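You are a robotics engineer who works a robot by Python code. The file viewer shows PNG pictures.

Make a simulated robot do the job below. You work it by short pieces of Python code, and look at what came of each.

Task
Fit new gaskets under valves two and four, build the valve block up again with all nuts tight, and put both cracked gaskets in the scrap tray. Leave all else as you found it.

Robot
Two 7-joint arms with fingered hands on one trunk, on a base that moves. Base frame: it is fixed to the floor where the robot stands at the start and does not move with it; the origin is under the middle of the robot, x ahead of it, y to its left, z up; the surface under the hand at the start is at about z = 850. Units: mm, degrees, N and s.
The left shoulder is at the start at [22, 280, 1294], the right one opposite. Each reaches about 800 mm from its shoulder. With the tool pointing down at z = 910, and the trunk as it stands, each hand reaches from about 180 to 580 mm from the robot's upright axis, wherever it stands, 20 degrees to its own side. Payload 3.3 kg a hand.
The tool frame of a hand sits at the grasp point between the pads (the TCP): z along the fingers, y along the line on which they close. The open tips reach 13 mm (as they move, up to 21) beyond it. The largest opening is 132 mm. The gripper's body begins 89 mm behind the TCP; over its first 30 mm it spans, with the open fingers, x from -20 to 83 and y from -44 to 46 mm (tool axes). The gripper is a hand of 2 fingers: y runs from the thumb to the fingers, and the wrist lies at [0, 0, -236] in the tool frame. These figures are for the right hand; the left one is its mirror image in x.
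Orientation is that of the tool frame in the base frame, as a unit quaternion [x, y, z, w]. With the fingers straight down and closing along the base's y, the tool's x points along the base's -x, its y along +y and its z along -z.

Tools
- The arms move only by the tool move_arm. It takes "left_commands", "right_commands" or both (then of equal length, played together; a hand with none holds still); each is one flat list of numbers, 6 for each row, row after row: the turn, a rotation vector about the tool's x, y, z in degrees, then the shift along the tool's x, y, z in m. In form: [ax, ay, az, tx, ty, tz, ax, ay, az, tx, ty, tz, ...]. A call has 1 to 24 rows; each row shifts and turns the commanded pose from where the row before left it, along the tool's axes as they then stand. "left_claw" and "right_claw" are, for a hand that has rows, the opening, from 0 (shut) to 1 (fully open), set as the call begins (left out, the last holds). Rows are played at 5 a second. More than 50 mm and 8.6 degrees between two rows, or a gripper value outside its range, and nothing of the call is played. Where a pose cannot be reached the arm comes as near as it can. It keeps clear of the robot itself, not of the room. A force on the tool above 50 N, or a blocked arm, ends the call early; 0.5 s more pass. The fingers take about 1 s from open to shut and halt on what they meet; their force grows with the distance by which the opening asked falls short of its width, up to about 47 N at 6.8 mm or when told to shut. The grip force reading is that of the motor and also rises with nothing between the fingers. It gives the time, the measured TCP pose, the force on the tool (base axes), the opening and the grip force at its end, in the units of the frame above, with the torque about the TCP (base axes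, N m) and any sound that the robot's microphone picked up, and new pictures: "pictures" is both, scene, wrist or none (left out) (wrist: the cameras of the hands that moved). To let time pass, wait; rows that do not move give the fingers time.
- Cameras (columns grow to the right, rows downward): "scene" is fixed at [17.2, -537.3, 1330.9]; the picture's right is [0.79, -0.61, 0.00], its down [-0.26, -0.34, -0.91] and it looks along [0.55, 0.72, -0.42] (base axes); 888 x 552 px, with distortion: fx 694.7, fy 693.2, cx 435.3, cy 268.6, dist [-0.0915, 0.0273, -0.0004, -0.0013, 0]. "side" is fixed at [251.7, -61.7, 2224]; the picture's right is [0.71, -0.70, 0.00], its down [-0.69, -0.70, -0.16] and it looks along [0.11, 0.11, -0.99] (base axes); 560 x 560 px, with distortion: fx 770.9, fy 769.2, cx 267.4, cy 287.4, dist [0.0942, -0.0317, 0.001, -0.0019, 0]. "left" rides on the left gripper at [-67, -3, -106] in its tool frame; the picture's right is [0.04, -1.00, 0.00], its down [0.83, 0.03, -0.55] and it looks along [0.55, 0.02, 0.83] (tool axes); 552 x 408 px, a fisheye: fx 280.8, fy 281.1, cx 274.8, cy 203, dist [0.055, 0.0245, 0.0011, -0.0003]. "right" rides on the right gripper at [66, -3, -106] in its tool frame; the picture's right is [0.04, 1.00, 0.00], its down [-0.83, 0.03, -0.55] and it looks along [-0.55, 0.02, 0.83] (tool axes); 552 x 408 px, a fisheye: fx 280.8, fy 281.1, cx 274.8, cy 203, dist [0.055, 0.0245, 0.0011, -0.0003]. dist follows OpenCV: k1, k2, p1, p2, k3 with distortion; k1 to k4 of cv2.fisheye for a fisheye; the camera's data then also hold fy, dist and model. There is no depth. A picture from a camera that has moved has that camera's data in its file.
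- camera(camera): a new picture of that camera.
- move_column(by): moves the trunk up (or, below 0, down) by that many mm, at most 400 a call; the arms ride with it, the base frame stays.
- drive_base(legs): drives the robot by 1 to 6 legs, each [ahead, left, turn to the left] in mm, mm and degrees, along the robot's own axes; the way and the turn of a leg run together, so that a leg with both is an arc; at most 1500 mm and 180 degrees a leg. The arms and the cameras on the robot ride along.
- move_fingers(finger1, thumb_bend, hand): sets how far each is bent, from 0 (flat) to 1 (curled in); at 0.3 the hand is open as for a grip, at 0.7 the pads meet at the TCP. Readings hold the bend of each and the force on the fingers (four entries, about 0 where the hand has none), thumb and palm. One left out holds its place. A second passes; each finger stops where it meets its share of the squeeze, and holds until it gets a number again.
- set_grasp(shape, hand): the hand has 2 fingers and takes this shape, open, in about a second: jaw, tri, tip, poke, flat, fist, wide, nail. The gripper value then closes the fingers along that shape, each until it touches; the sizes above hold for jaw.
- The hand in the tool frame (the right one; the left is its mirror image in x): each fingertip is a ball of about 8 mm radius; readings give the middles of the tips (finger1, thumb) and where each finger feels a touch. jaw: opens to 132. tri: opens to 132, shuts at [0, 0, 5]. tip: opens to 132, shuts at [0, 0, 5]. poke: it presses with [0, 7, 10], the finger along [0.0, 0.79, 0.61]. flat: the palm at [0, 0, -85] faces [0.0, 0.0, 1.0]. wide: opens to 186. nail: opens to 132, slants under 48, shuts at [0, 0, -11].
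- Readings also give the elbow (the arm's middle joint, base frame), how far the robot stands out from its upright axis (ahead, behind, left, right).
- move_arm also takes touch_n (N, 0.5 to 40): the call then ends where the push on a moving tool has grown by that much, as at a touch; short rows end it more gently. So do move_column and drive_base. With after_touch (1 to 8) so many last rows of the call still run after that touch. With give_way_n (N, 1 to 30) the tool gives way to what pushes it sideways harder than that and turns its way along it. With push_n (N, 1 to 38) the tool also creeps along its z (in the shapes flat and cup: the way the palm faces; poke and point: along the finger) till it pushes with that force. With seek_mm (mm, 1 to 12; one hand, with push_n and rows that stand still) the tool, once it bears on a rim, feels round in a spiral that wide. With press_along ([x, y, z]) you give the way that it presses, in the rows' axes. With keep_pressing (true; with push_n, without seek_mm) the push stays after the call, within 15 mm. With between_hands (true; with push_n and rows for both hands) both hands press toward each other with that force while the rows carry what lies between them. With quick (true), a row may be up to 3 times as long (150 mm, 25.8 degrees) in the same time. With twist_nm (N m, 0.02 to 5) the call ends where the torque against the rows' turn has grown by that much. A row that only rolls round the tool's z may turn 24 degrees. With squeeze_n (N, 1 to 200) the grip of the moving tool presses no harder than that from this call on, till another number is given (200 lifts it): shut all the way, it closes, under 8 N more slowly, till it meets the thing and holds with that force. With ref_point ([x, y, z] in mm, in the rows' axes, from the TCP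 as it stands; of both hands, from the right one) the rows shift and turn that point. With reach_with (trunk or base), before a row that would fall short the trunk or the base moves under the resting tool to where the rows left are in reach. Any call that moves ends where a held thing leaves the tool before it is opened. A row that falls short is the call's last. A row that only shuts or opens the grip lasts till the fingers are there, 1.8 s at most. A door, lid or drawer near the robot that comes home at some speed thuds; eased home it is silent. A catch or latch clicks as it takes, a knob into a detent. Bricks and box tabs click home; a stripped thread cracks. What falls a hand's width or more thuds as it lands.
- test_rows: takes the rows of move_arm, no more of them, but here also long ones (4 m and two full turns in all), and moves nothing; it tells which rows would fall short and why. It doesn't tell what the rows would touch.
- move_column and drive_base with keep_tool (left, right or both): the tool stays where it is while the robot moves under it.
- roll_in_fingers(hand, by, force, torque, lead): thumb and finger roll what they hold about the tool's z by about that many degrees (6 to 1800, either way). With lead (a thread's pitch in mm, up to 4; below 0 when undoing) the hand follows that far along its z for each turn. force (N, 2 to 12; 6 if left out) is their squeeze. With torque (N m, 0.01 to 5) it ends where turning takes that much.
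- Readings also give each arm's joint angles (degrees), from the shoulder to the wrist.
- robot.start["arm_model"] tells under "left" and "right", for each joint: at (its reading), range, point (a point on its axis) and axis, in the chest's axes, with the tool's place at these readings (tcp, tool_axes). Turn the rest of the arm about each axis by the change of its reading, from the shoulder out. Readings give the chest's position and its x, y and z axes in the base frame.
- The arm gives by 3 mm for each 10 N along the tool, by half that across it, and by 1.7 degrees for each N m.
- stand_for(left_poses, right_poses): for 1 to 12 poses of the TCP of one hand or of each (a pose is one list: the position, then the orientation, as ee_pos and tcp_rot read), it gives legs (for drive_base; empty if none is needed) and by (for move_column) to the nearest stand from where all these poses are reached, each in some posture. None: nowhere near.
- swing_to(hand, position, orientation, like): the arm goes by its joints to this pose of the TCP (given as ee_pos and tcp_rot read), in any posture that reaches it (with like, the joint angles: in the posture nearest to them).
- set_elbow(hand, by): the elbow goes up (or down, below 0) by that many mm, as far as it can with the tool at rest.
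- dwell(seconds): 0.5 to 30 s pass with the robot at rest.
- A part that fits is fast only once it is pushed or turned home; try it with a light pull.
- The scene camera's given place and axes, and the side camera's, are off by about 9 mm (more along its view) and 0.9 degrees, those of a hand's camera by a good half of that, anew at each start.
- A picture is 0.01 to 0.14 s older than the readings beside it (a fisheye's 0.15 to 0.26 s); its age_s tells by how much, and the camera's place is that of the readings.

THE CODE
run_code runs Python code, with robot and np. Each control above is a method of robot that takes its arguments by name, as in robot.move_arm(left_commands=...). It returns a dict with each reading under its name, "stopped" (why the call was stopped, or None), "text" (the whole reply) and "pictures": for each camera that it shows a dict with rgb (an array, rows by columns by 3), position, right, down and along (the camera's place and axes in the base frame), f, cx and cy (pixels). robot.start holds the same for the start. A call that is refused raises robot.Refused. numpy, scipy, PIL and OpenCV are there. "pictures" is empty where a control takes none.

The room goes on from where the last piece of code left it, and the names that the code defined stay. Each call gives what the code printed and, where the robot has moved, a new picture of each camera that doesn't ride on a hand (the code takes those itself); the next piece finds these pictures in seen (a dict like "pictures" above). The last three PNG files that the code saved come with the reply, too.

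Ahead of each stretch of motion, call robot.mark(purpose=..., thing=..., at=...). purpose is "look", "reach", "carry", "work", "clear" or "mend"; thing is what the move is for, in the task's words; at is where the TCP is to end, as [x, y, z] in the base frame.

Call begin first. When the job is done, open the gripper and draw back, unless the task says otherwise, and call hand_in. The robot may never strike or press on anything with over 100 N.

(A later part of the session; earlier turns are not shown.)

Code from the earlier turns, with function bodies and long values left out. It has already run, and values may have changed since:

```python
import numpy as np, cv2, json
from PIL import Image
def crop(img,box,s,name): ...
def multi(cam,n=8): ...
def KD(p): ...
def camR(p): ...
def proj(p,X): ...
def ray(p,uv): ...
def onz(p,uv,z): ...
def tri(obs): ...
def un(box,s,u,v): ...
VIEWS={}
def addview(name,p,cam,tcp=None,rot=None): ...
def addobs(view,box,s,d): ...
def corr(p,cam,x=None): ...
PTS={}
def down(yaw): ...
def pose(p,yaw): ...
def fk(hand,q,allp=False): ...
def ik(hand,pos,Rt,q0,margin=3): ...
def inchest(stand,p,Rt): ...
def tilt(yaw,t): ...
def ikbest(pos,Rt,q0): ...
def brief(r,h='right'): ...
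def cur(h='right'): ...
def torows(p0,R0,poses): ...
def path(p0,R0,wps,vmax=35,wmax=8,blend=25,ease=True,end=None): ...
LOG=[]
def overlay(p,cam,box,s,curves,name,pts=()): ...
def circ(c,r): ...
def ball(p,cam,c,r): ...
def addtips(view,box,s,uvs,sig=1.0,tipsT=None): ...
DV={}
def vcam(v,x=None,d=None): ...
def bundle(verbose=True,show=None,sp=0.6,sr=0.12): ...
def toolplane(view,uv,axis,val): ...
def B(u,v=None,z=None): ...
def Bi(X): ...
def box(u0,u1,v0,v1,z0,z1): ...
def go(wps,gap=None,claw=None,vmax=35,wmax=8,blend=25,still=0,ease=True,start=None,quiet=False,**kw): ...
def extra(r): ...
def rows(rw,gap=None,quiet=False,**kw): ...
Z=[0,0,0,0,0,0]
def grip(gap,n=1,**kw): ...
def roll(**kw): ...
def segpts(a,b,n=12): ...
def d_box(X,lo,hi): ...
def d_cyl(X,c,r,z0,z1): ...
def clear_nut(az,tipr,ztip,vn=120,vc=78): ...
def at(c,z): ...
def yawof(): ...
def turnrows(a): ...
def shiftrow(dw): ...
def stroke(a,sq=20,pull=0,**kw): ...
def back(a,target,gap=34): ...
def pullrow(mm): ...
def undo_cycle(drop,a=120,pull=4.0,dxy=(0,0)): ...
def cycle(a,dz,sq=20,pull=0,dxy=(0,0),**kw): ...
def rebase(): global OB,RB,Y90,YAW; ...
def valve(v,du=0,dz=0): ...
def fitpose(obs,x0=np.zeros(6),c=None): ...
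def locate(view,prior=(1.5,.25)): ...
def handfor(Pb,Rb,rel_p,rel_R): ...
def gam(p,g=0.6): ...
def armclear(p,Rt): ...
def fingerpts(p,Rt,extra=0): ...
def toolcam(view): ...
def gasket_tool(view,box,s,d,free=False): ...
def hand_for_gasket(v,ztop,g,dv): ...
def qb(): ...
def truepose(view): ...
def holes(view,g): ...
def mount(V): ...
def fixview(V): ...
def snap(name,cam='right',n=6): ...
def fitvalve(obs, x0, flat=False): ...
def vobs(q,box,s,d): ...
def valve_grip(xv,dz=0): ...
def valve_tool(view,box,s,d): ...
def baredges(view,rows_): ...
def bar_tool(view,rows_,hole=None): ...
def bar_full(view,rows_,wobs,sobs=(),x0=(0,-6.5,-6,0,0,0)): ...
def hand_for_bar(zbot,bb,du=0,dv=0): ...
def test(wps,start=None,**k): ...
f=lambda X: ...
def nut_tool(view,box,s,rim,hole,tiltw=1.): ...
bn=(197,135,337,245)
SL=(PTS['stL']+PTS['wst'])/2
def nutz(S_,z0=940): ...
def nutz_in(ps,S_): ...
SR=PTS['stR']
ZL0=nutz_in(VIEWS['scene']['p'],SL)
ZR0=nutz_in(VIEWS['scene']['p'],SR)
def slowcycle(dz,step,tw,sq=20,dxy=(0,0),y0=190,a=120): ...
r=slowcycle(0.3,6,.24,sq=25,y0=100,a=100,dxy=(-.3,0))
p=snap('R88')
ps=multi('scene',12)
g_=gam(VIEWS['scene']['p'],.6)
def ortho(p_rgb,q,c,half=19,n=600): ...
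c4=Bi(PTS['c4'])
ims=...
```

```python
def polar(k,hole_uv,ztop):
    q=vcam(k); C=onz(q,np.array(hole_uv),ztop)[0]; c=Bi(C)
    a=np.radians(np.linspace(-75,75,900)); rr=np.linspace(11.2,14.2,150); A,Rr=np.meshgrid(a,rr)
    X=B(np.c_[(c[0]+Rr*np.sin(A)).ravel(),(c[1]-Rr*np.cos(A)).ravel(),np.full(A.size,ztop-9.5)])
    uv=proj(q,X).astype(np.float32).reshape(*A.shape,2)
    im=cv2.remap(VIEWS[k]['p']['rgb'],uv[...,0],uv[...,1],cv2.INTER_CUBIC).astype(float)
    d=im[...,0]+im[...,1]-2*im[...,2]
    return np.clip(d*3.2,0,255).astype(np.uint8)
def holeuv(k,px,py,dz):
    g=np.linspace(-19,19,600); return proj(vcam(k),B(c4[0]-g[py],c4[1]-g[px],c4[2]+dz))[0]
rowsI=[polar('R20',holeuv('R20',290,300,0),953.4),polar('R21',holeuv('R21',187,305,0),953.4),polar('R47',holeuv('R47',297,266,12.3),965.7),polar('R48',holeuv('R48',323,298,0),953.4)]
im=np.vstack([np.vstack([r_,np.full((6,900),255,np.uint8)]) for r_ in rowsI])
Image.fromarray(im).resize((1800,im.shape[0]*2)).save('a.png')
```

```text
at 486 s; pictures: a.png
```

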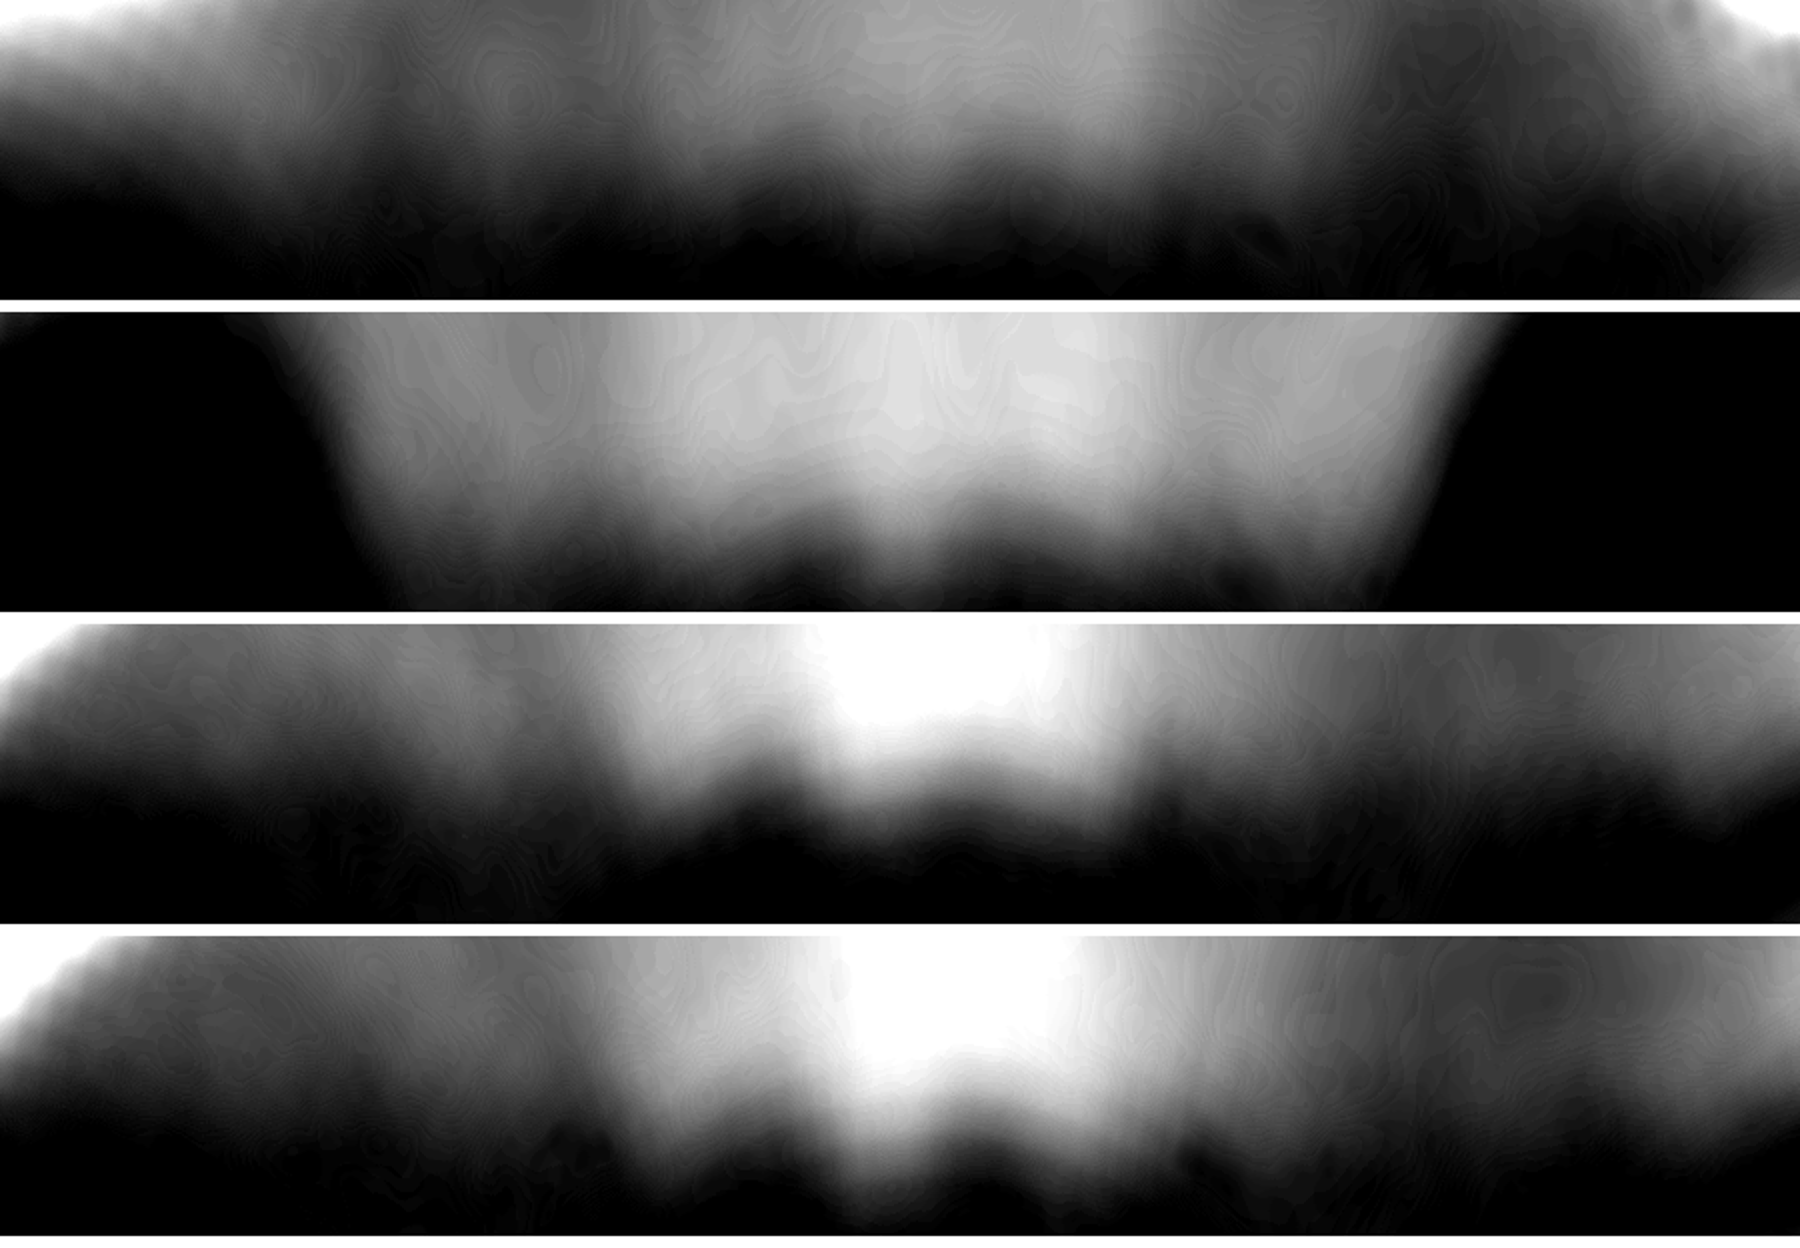

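```python
p0,R0=cur()
PE=np.array([425,-235,1050.])
robot.mark(purpose='clear',thing='right nut',at=[float(x) for x in PE])
t=test([(at(p0,990),R0),(PE,down(40))],vmax=30,blend=20)
r=rows([Z,pullrow(8),pullrow(18),pullrow(22)],gap=37)
r=go([(at(p0,1010),R0),(PE,down(40))],gap=132,vmax=25,blend=15,still=2,squeeze_n=200)
p=snap('R89'); Image.fromarray(p['rgb']).resize((1656,1224),Image.LANCZOS).save('a.png')
ps=multi('scene',16); pd=multi('side',16)
bs=(355,280,625,500)
A=Image.fromarray(VIEWS['scene']['p']['rgb']).crop(bs).resize((1080,880),Image.LANCZOS); Bm=Image.fromarray(ps['rgb']).crop(bs).resize((1080,880),Image.LANCZOS)
Image.fromarray(np.hstack([np.array(A),np.array(Bm)])).save('b.png')
A=Image.fromarray(VIEWS['side']['p']['rgb']).resize((1000,1000),Image.LANCZOS); Bm=Image.fromarray(pd['rgb']).resize((1000,1000),Image.LANCZOS)
Image.fromarray(np.hstack([np.array(A),np.array(Bm)])).save('c.png')
```

```text
right hand would fall short: row 6 (row 6: joint 3, 5 at its end (1 is at the shoulder); short by 13.0 mm and 0.0 degrees; another posture of the arm reaches the last pose; with reach_with the robot looks for a place from which the rows are in reach)
right fingertips at the last pose, as now bent (base frame): [[413.0, -220.0, 1044.0], [438.0, -250.0, 1046.0]]
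t 488.3 stop None pos [450.3, -202.0, 987.3] rot [ 0.23  0.47 39.41] F [-0.5, -0.1, -0.4] M [0.0, 0.03, 0.03] gap 35.9 grip 0.0 q [93.6, 75.2, -99.3, 129.4, -84.9, -3.1, 24.1]
t 489.6 stop None pos [431.0, -229.7, 1041.8] rot [-0.12  0.   39.88] F [0.3, 0.9, -1.0] M [0.0, -0.02, -0.05] gap 130.6 grip 0.1 q [147.1, 79.3, -143.9, 136.2, -85.2, 7.6, 22.2]
   > right hand out of reach, approached as far as the arm can: row 4 (row 4: joint 3, 5 at its end (1 is at the shoulder); short by 3.0 mm and 0.0 degrees)
at 490 s; pictures: scene, side, a.png, c.png
```

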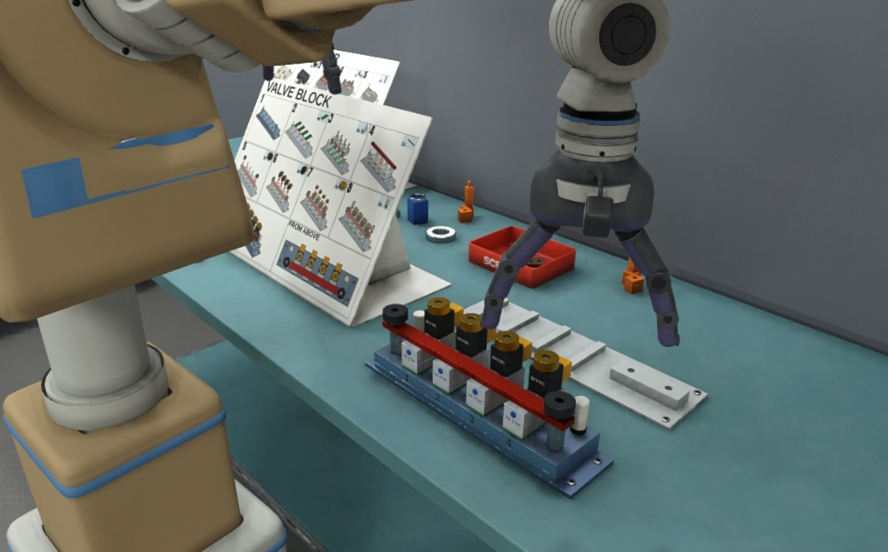

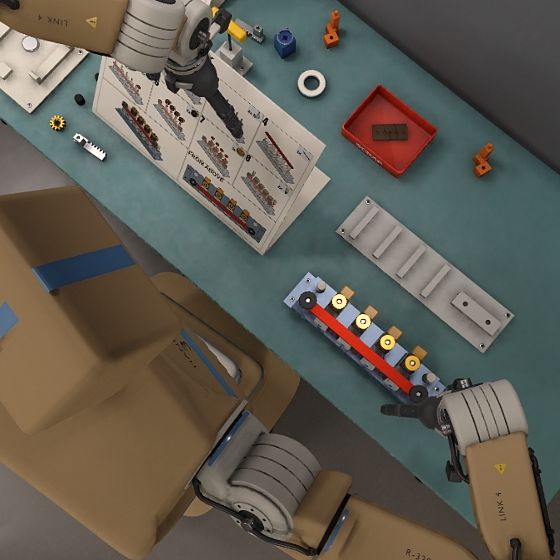

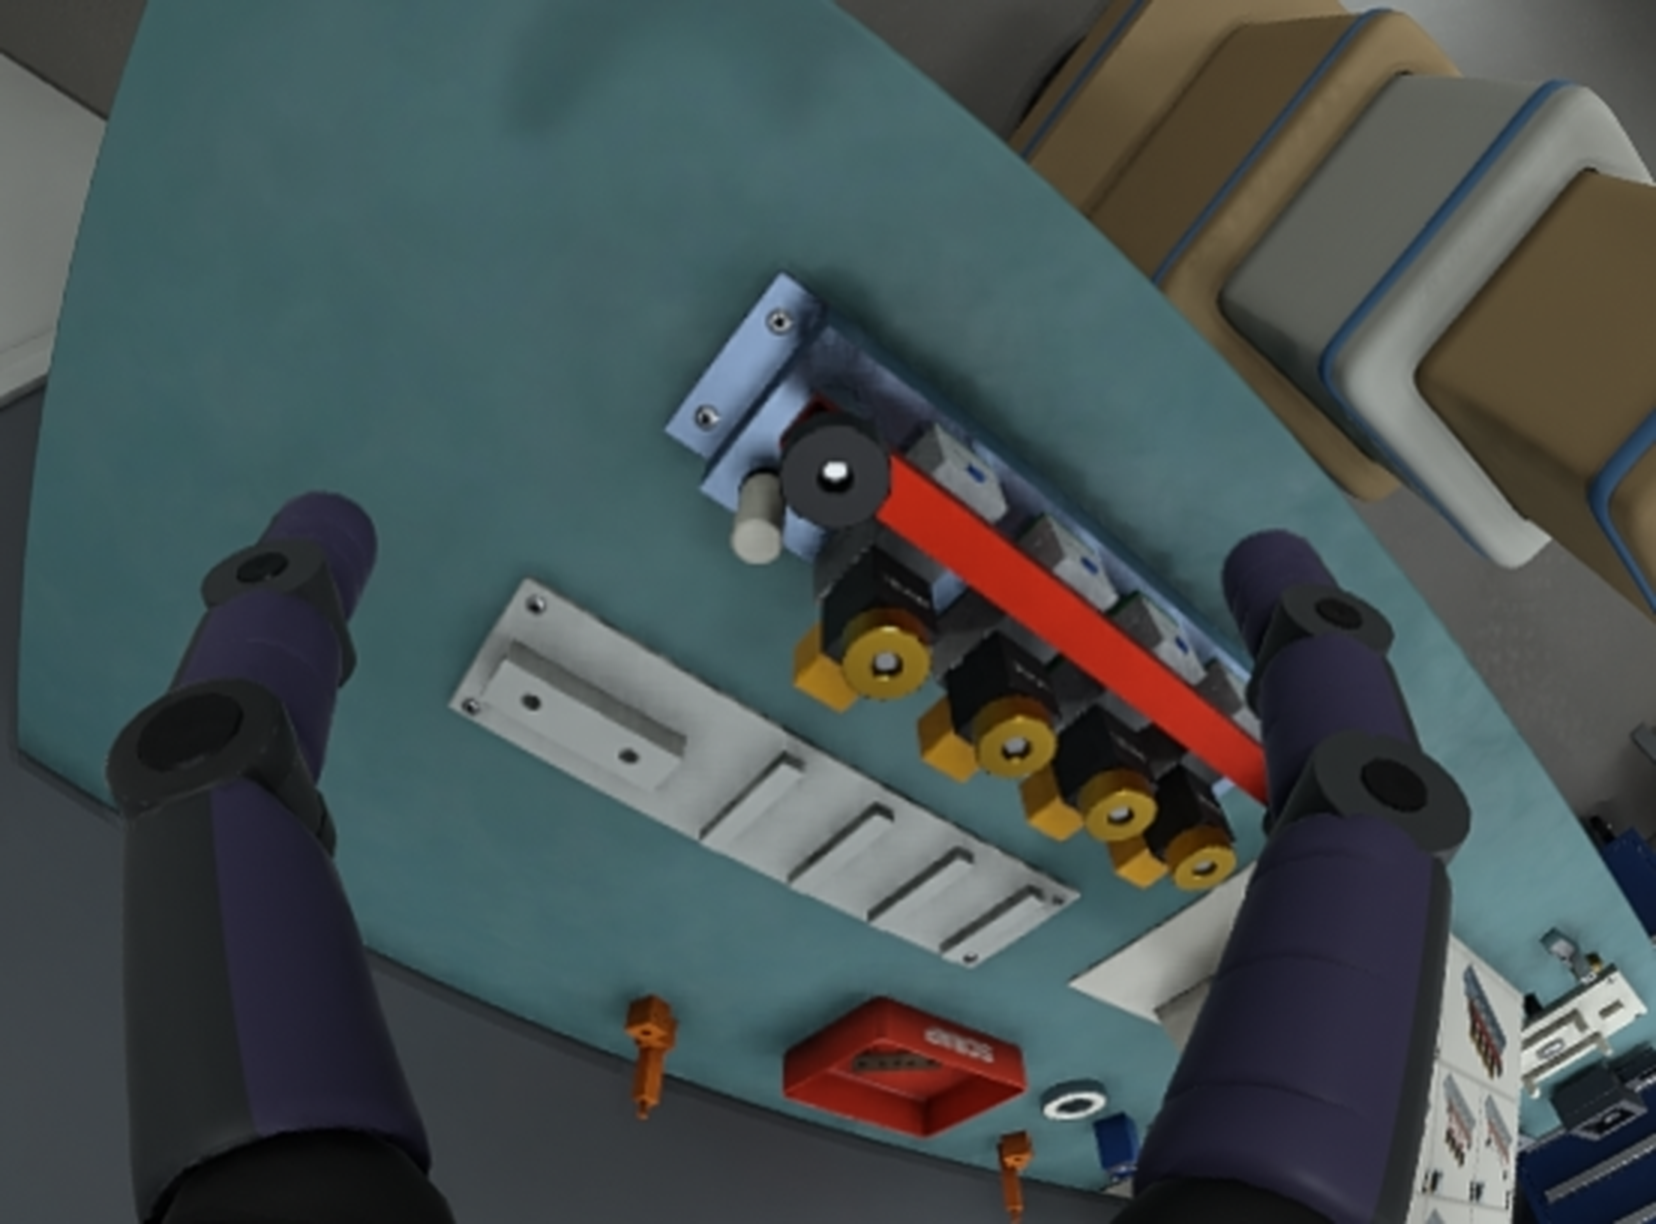

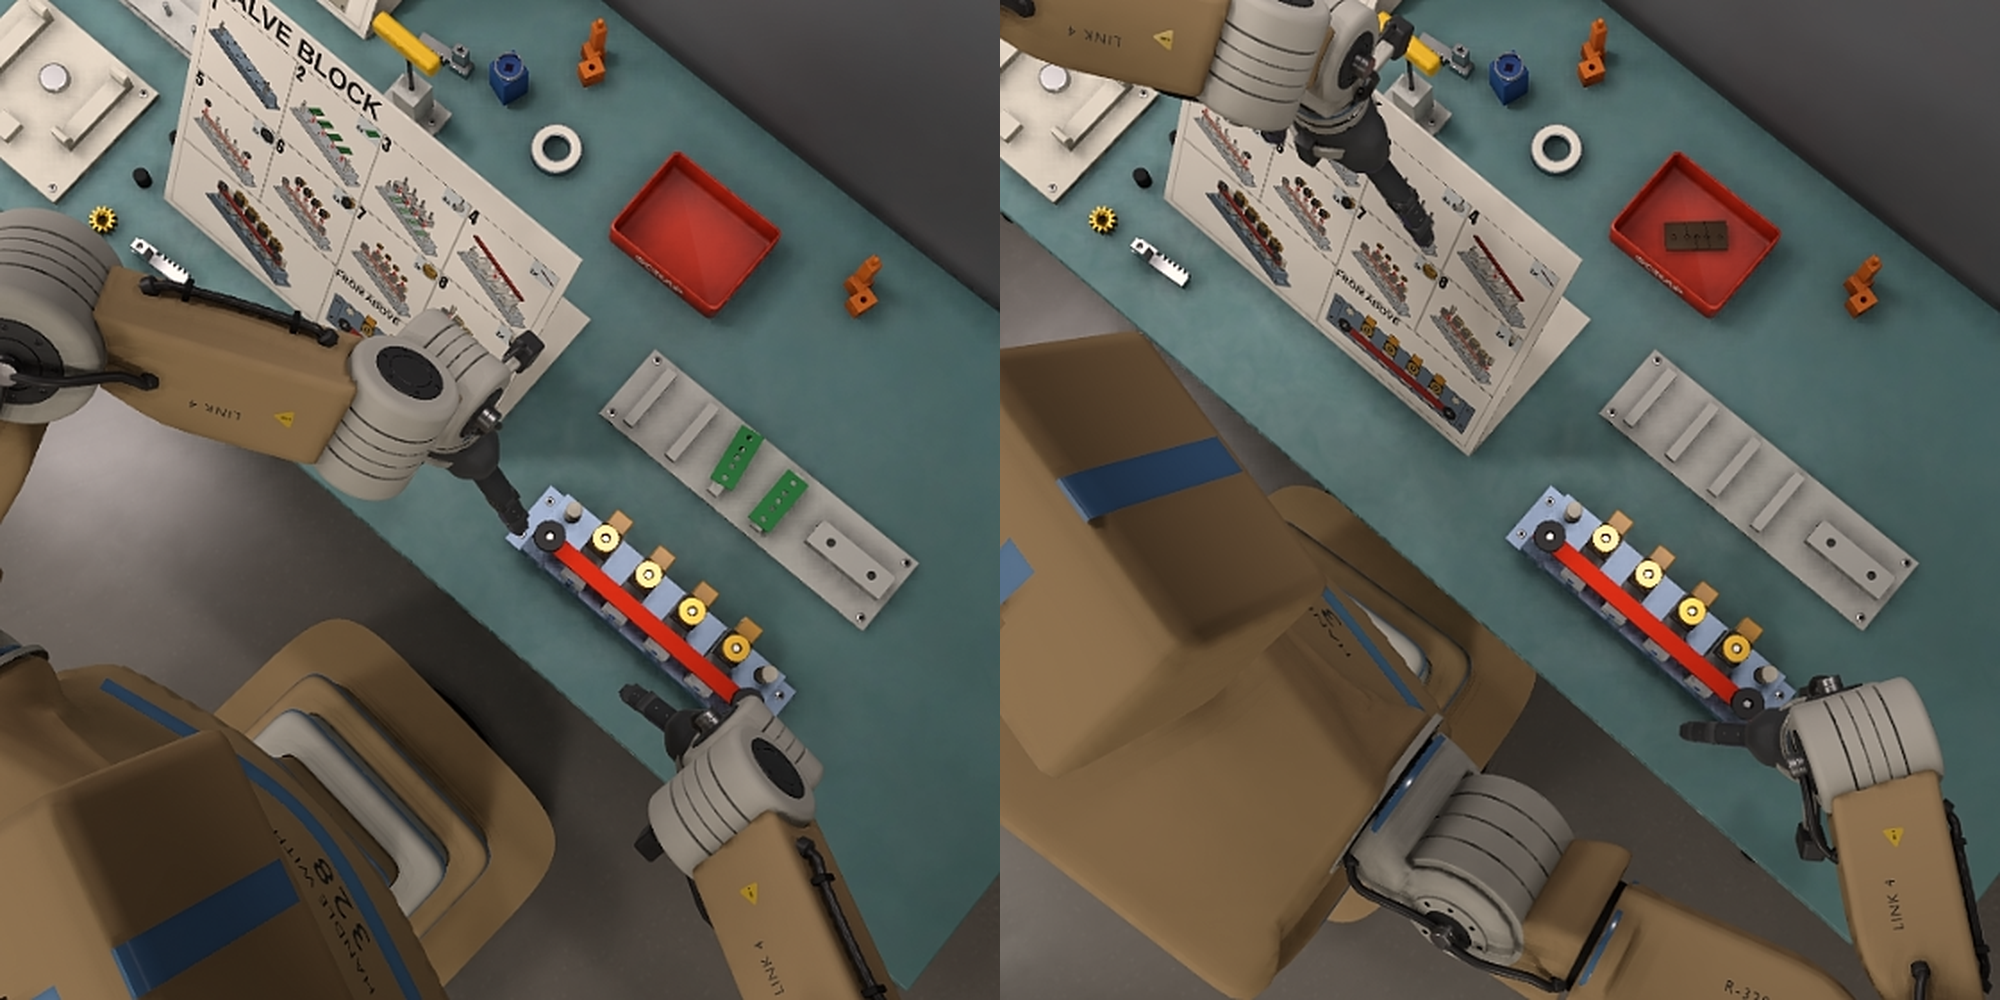

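```python
bs=(355,285,625,500)
crop(ps['rgb'],bs,5.5,'a.png'); crop(VIEWS['scene']['p']['rgb'],bs,5.5,'b.png')
g1=gam(pd,.6); g1=g1['rgb'] if isinstance(g1,dict) else g1
g2=gam(VIEWS['R89']['p'],.6); g2=g2['rgb'] if isinstance(g2,dict) else g2
g3=gam(ps,.6); g3=g3['rgb'] if isinstance(g3,dict) else g3
im=np.hstack([np.array(Image.fromarray(g).crop(b).resize((600,600),Image.LANCZOS)) for g,b in ((g1,(360,102,420,162)),(g2,(270,325,330,385)),(g3,(500,232,560,292)))])
Image.fromarray(im).save('c.png')
print(nutz_in(ps,SL),nutz_in(ps,SR),ZL0,ZR0)
print([ (r['t'],l) for r in LOG for l in r['text'].split('\n') if any(w in l.lower() for w in('sound','thud','crack','click','microphone'))])
print(max(np.linalg.norm(r['right_contact_force']) for r in LOG))
```

```text
937.05 937.15 937.3 937.2
[]
10.871982339941507
at 490 s; pictures: a.png, b.png, c.png
```

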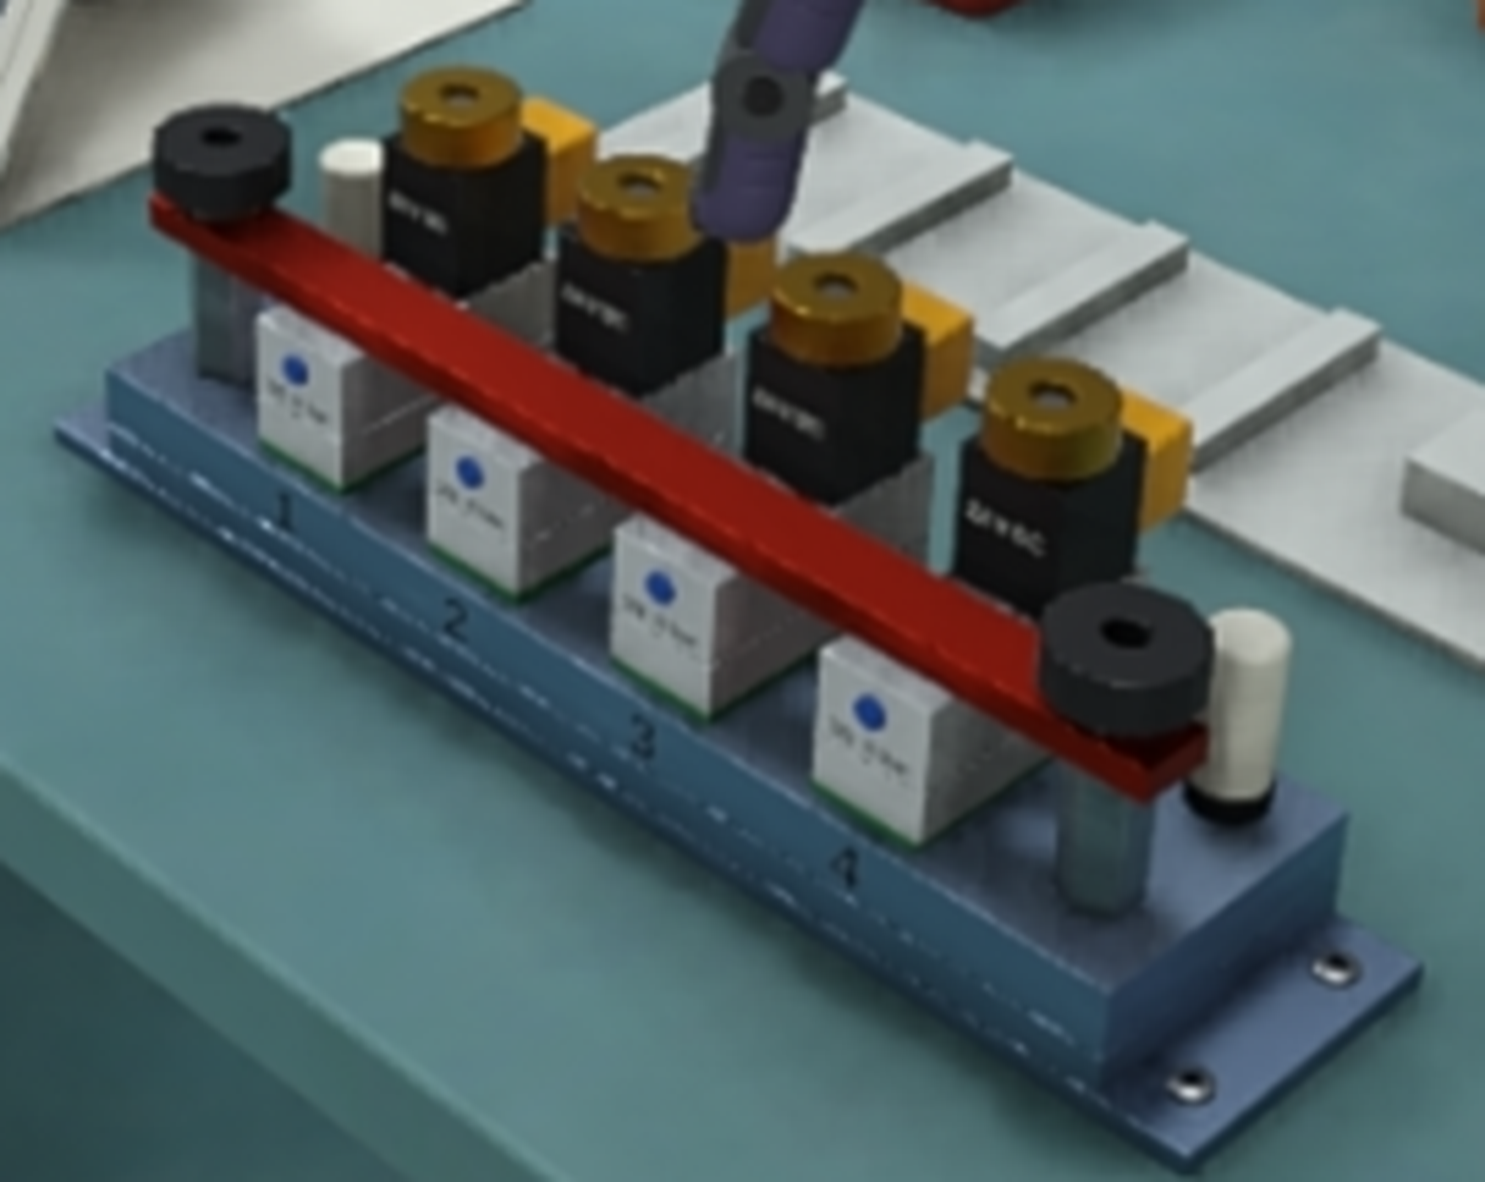

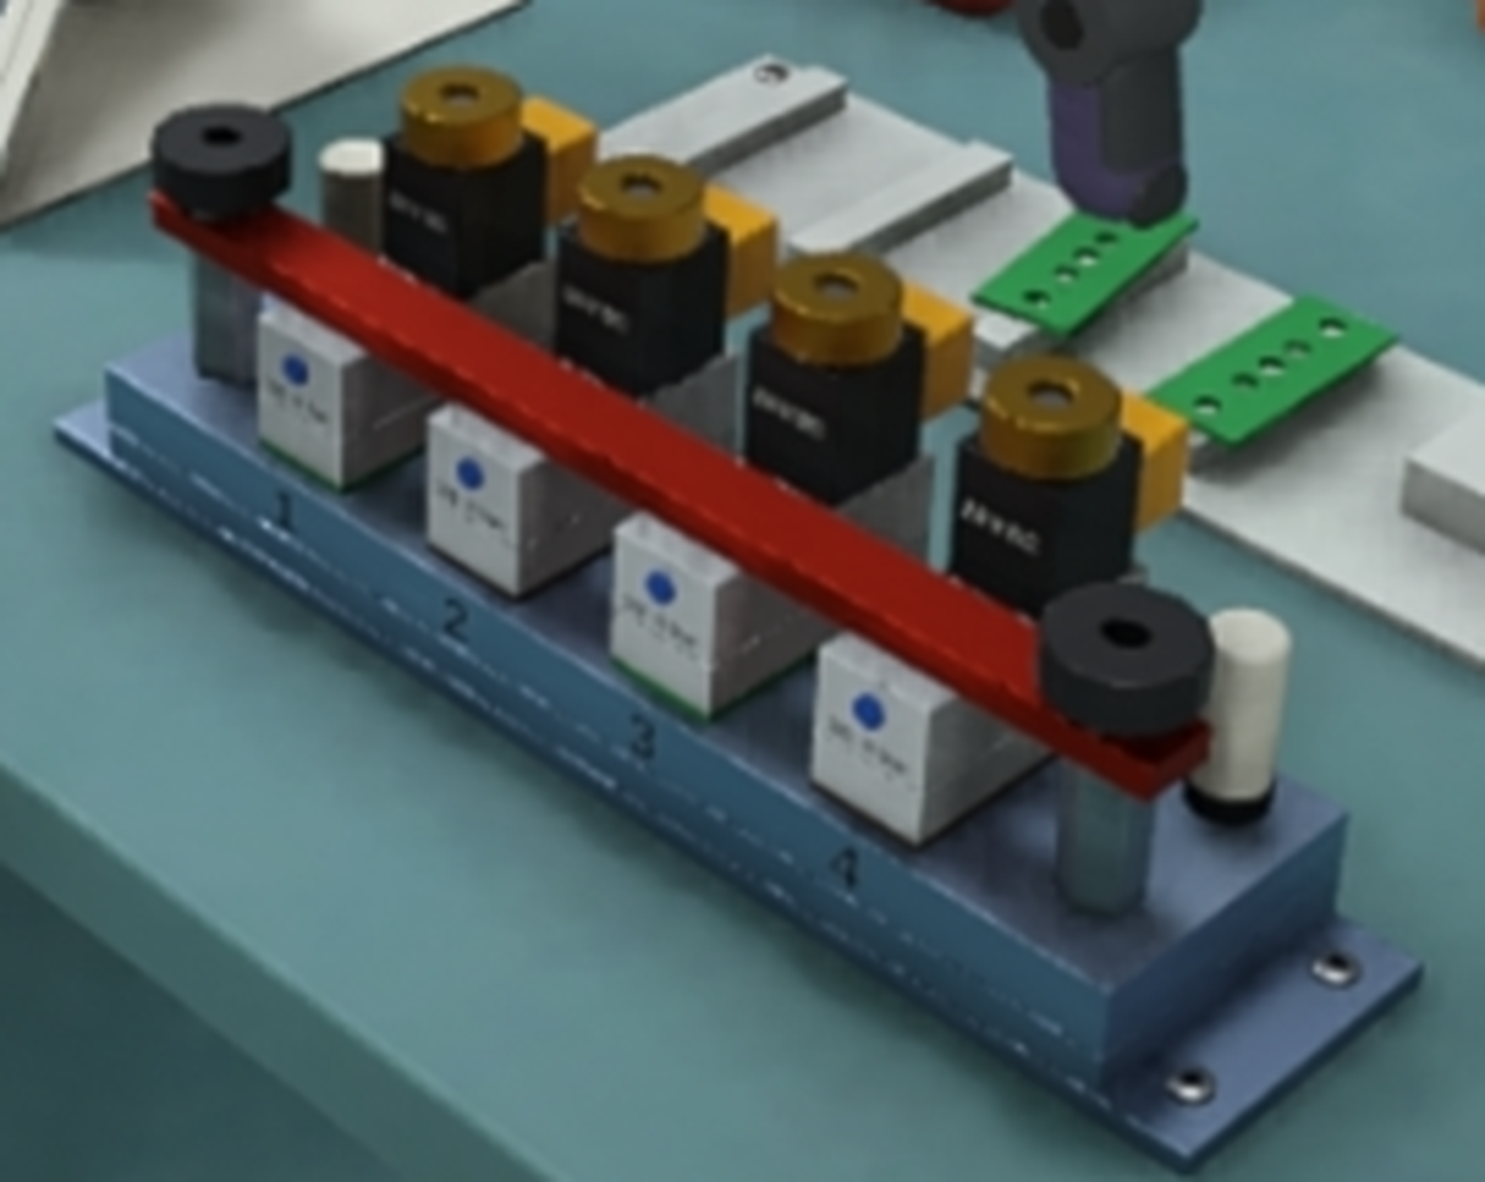

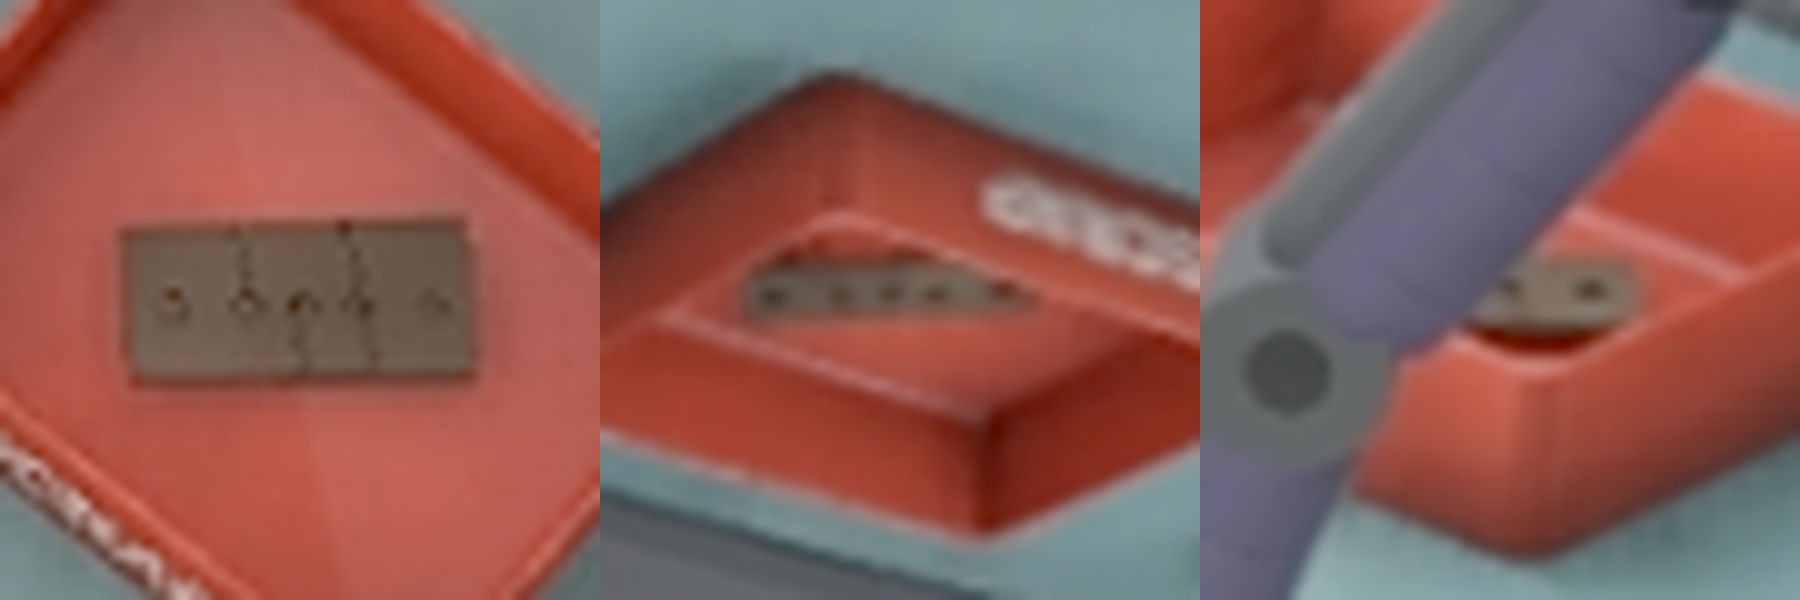

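Request:
hand_in()

```text
Handed in.
```

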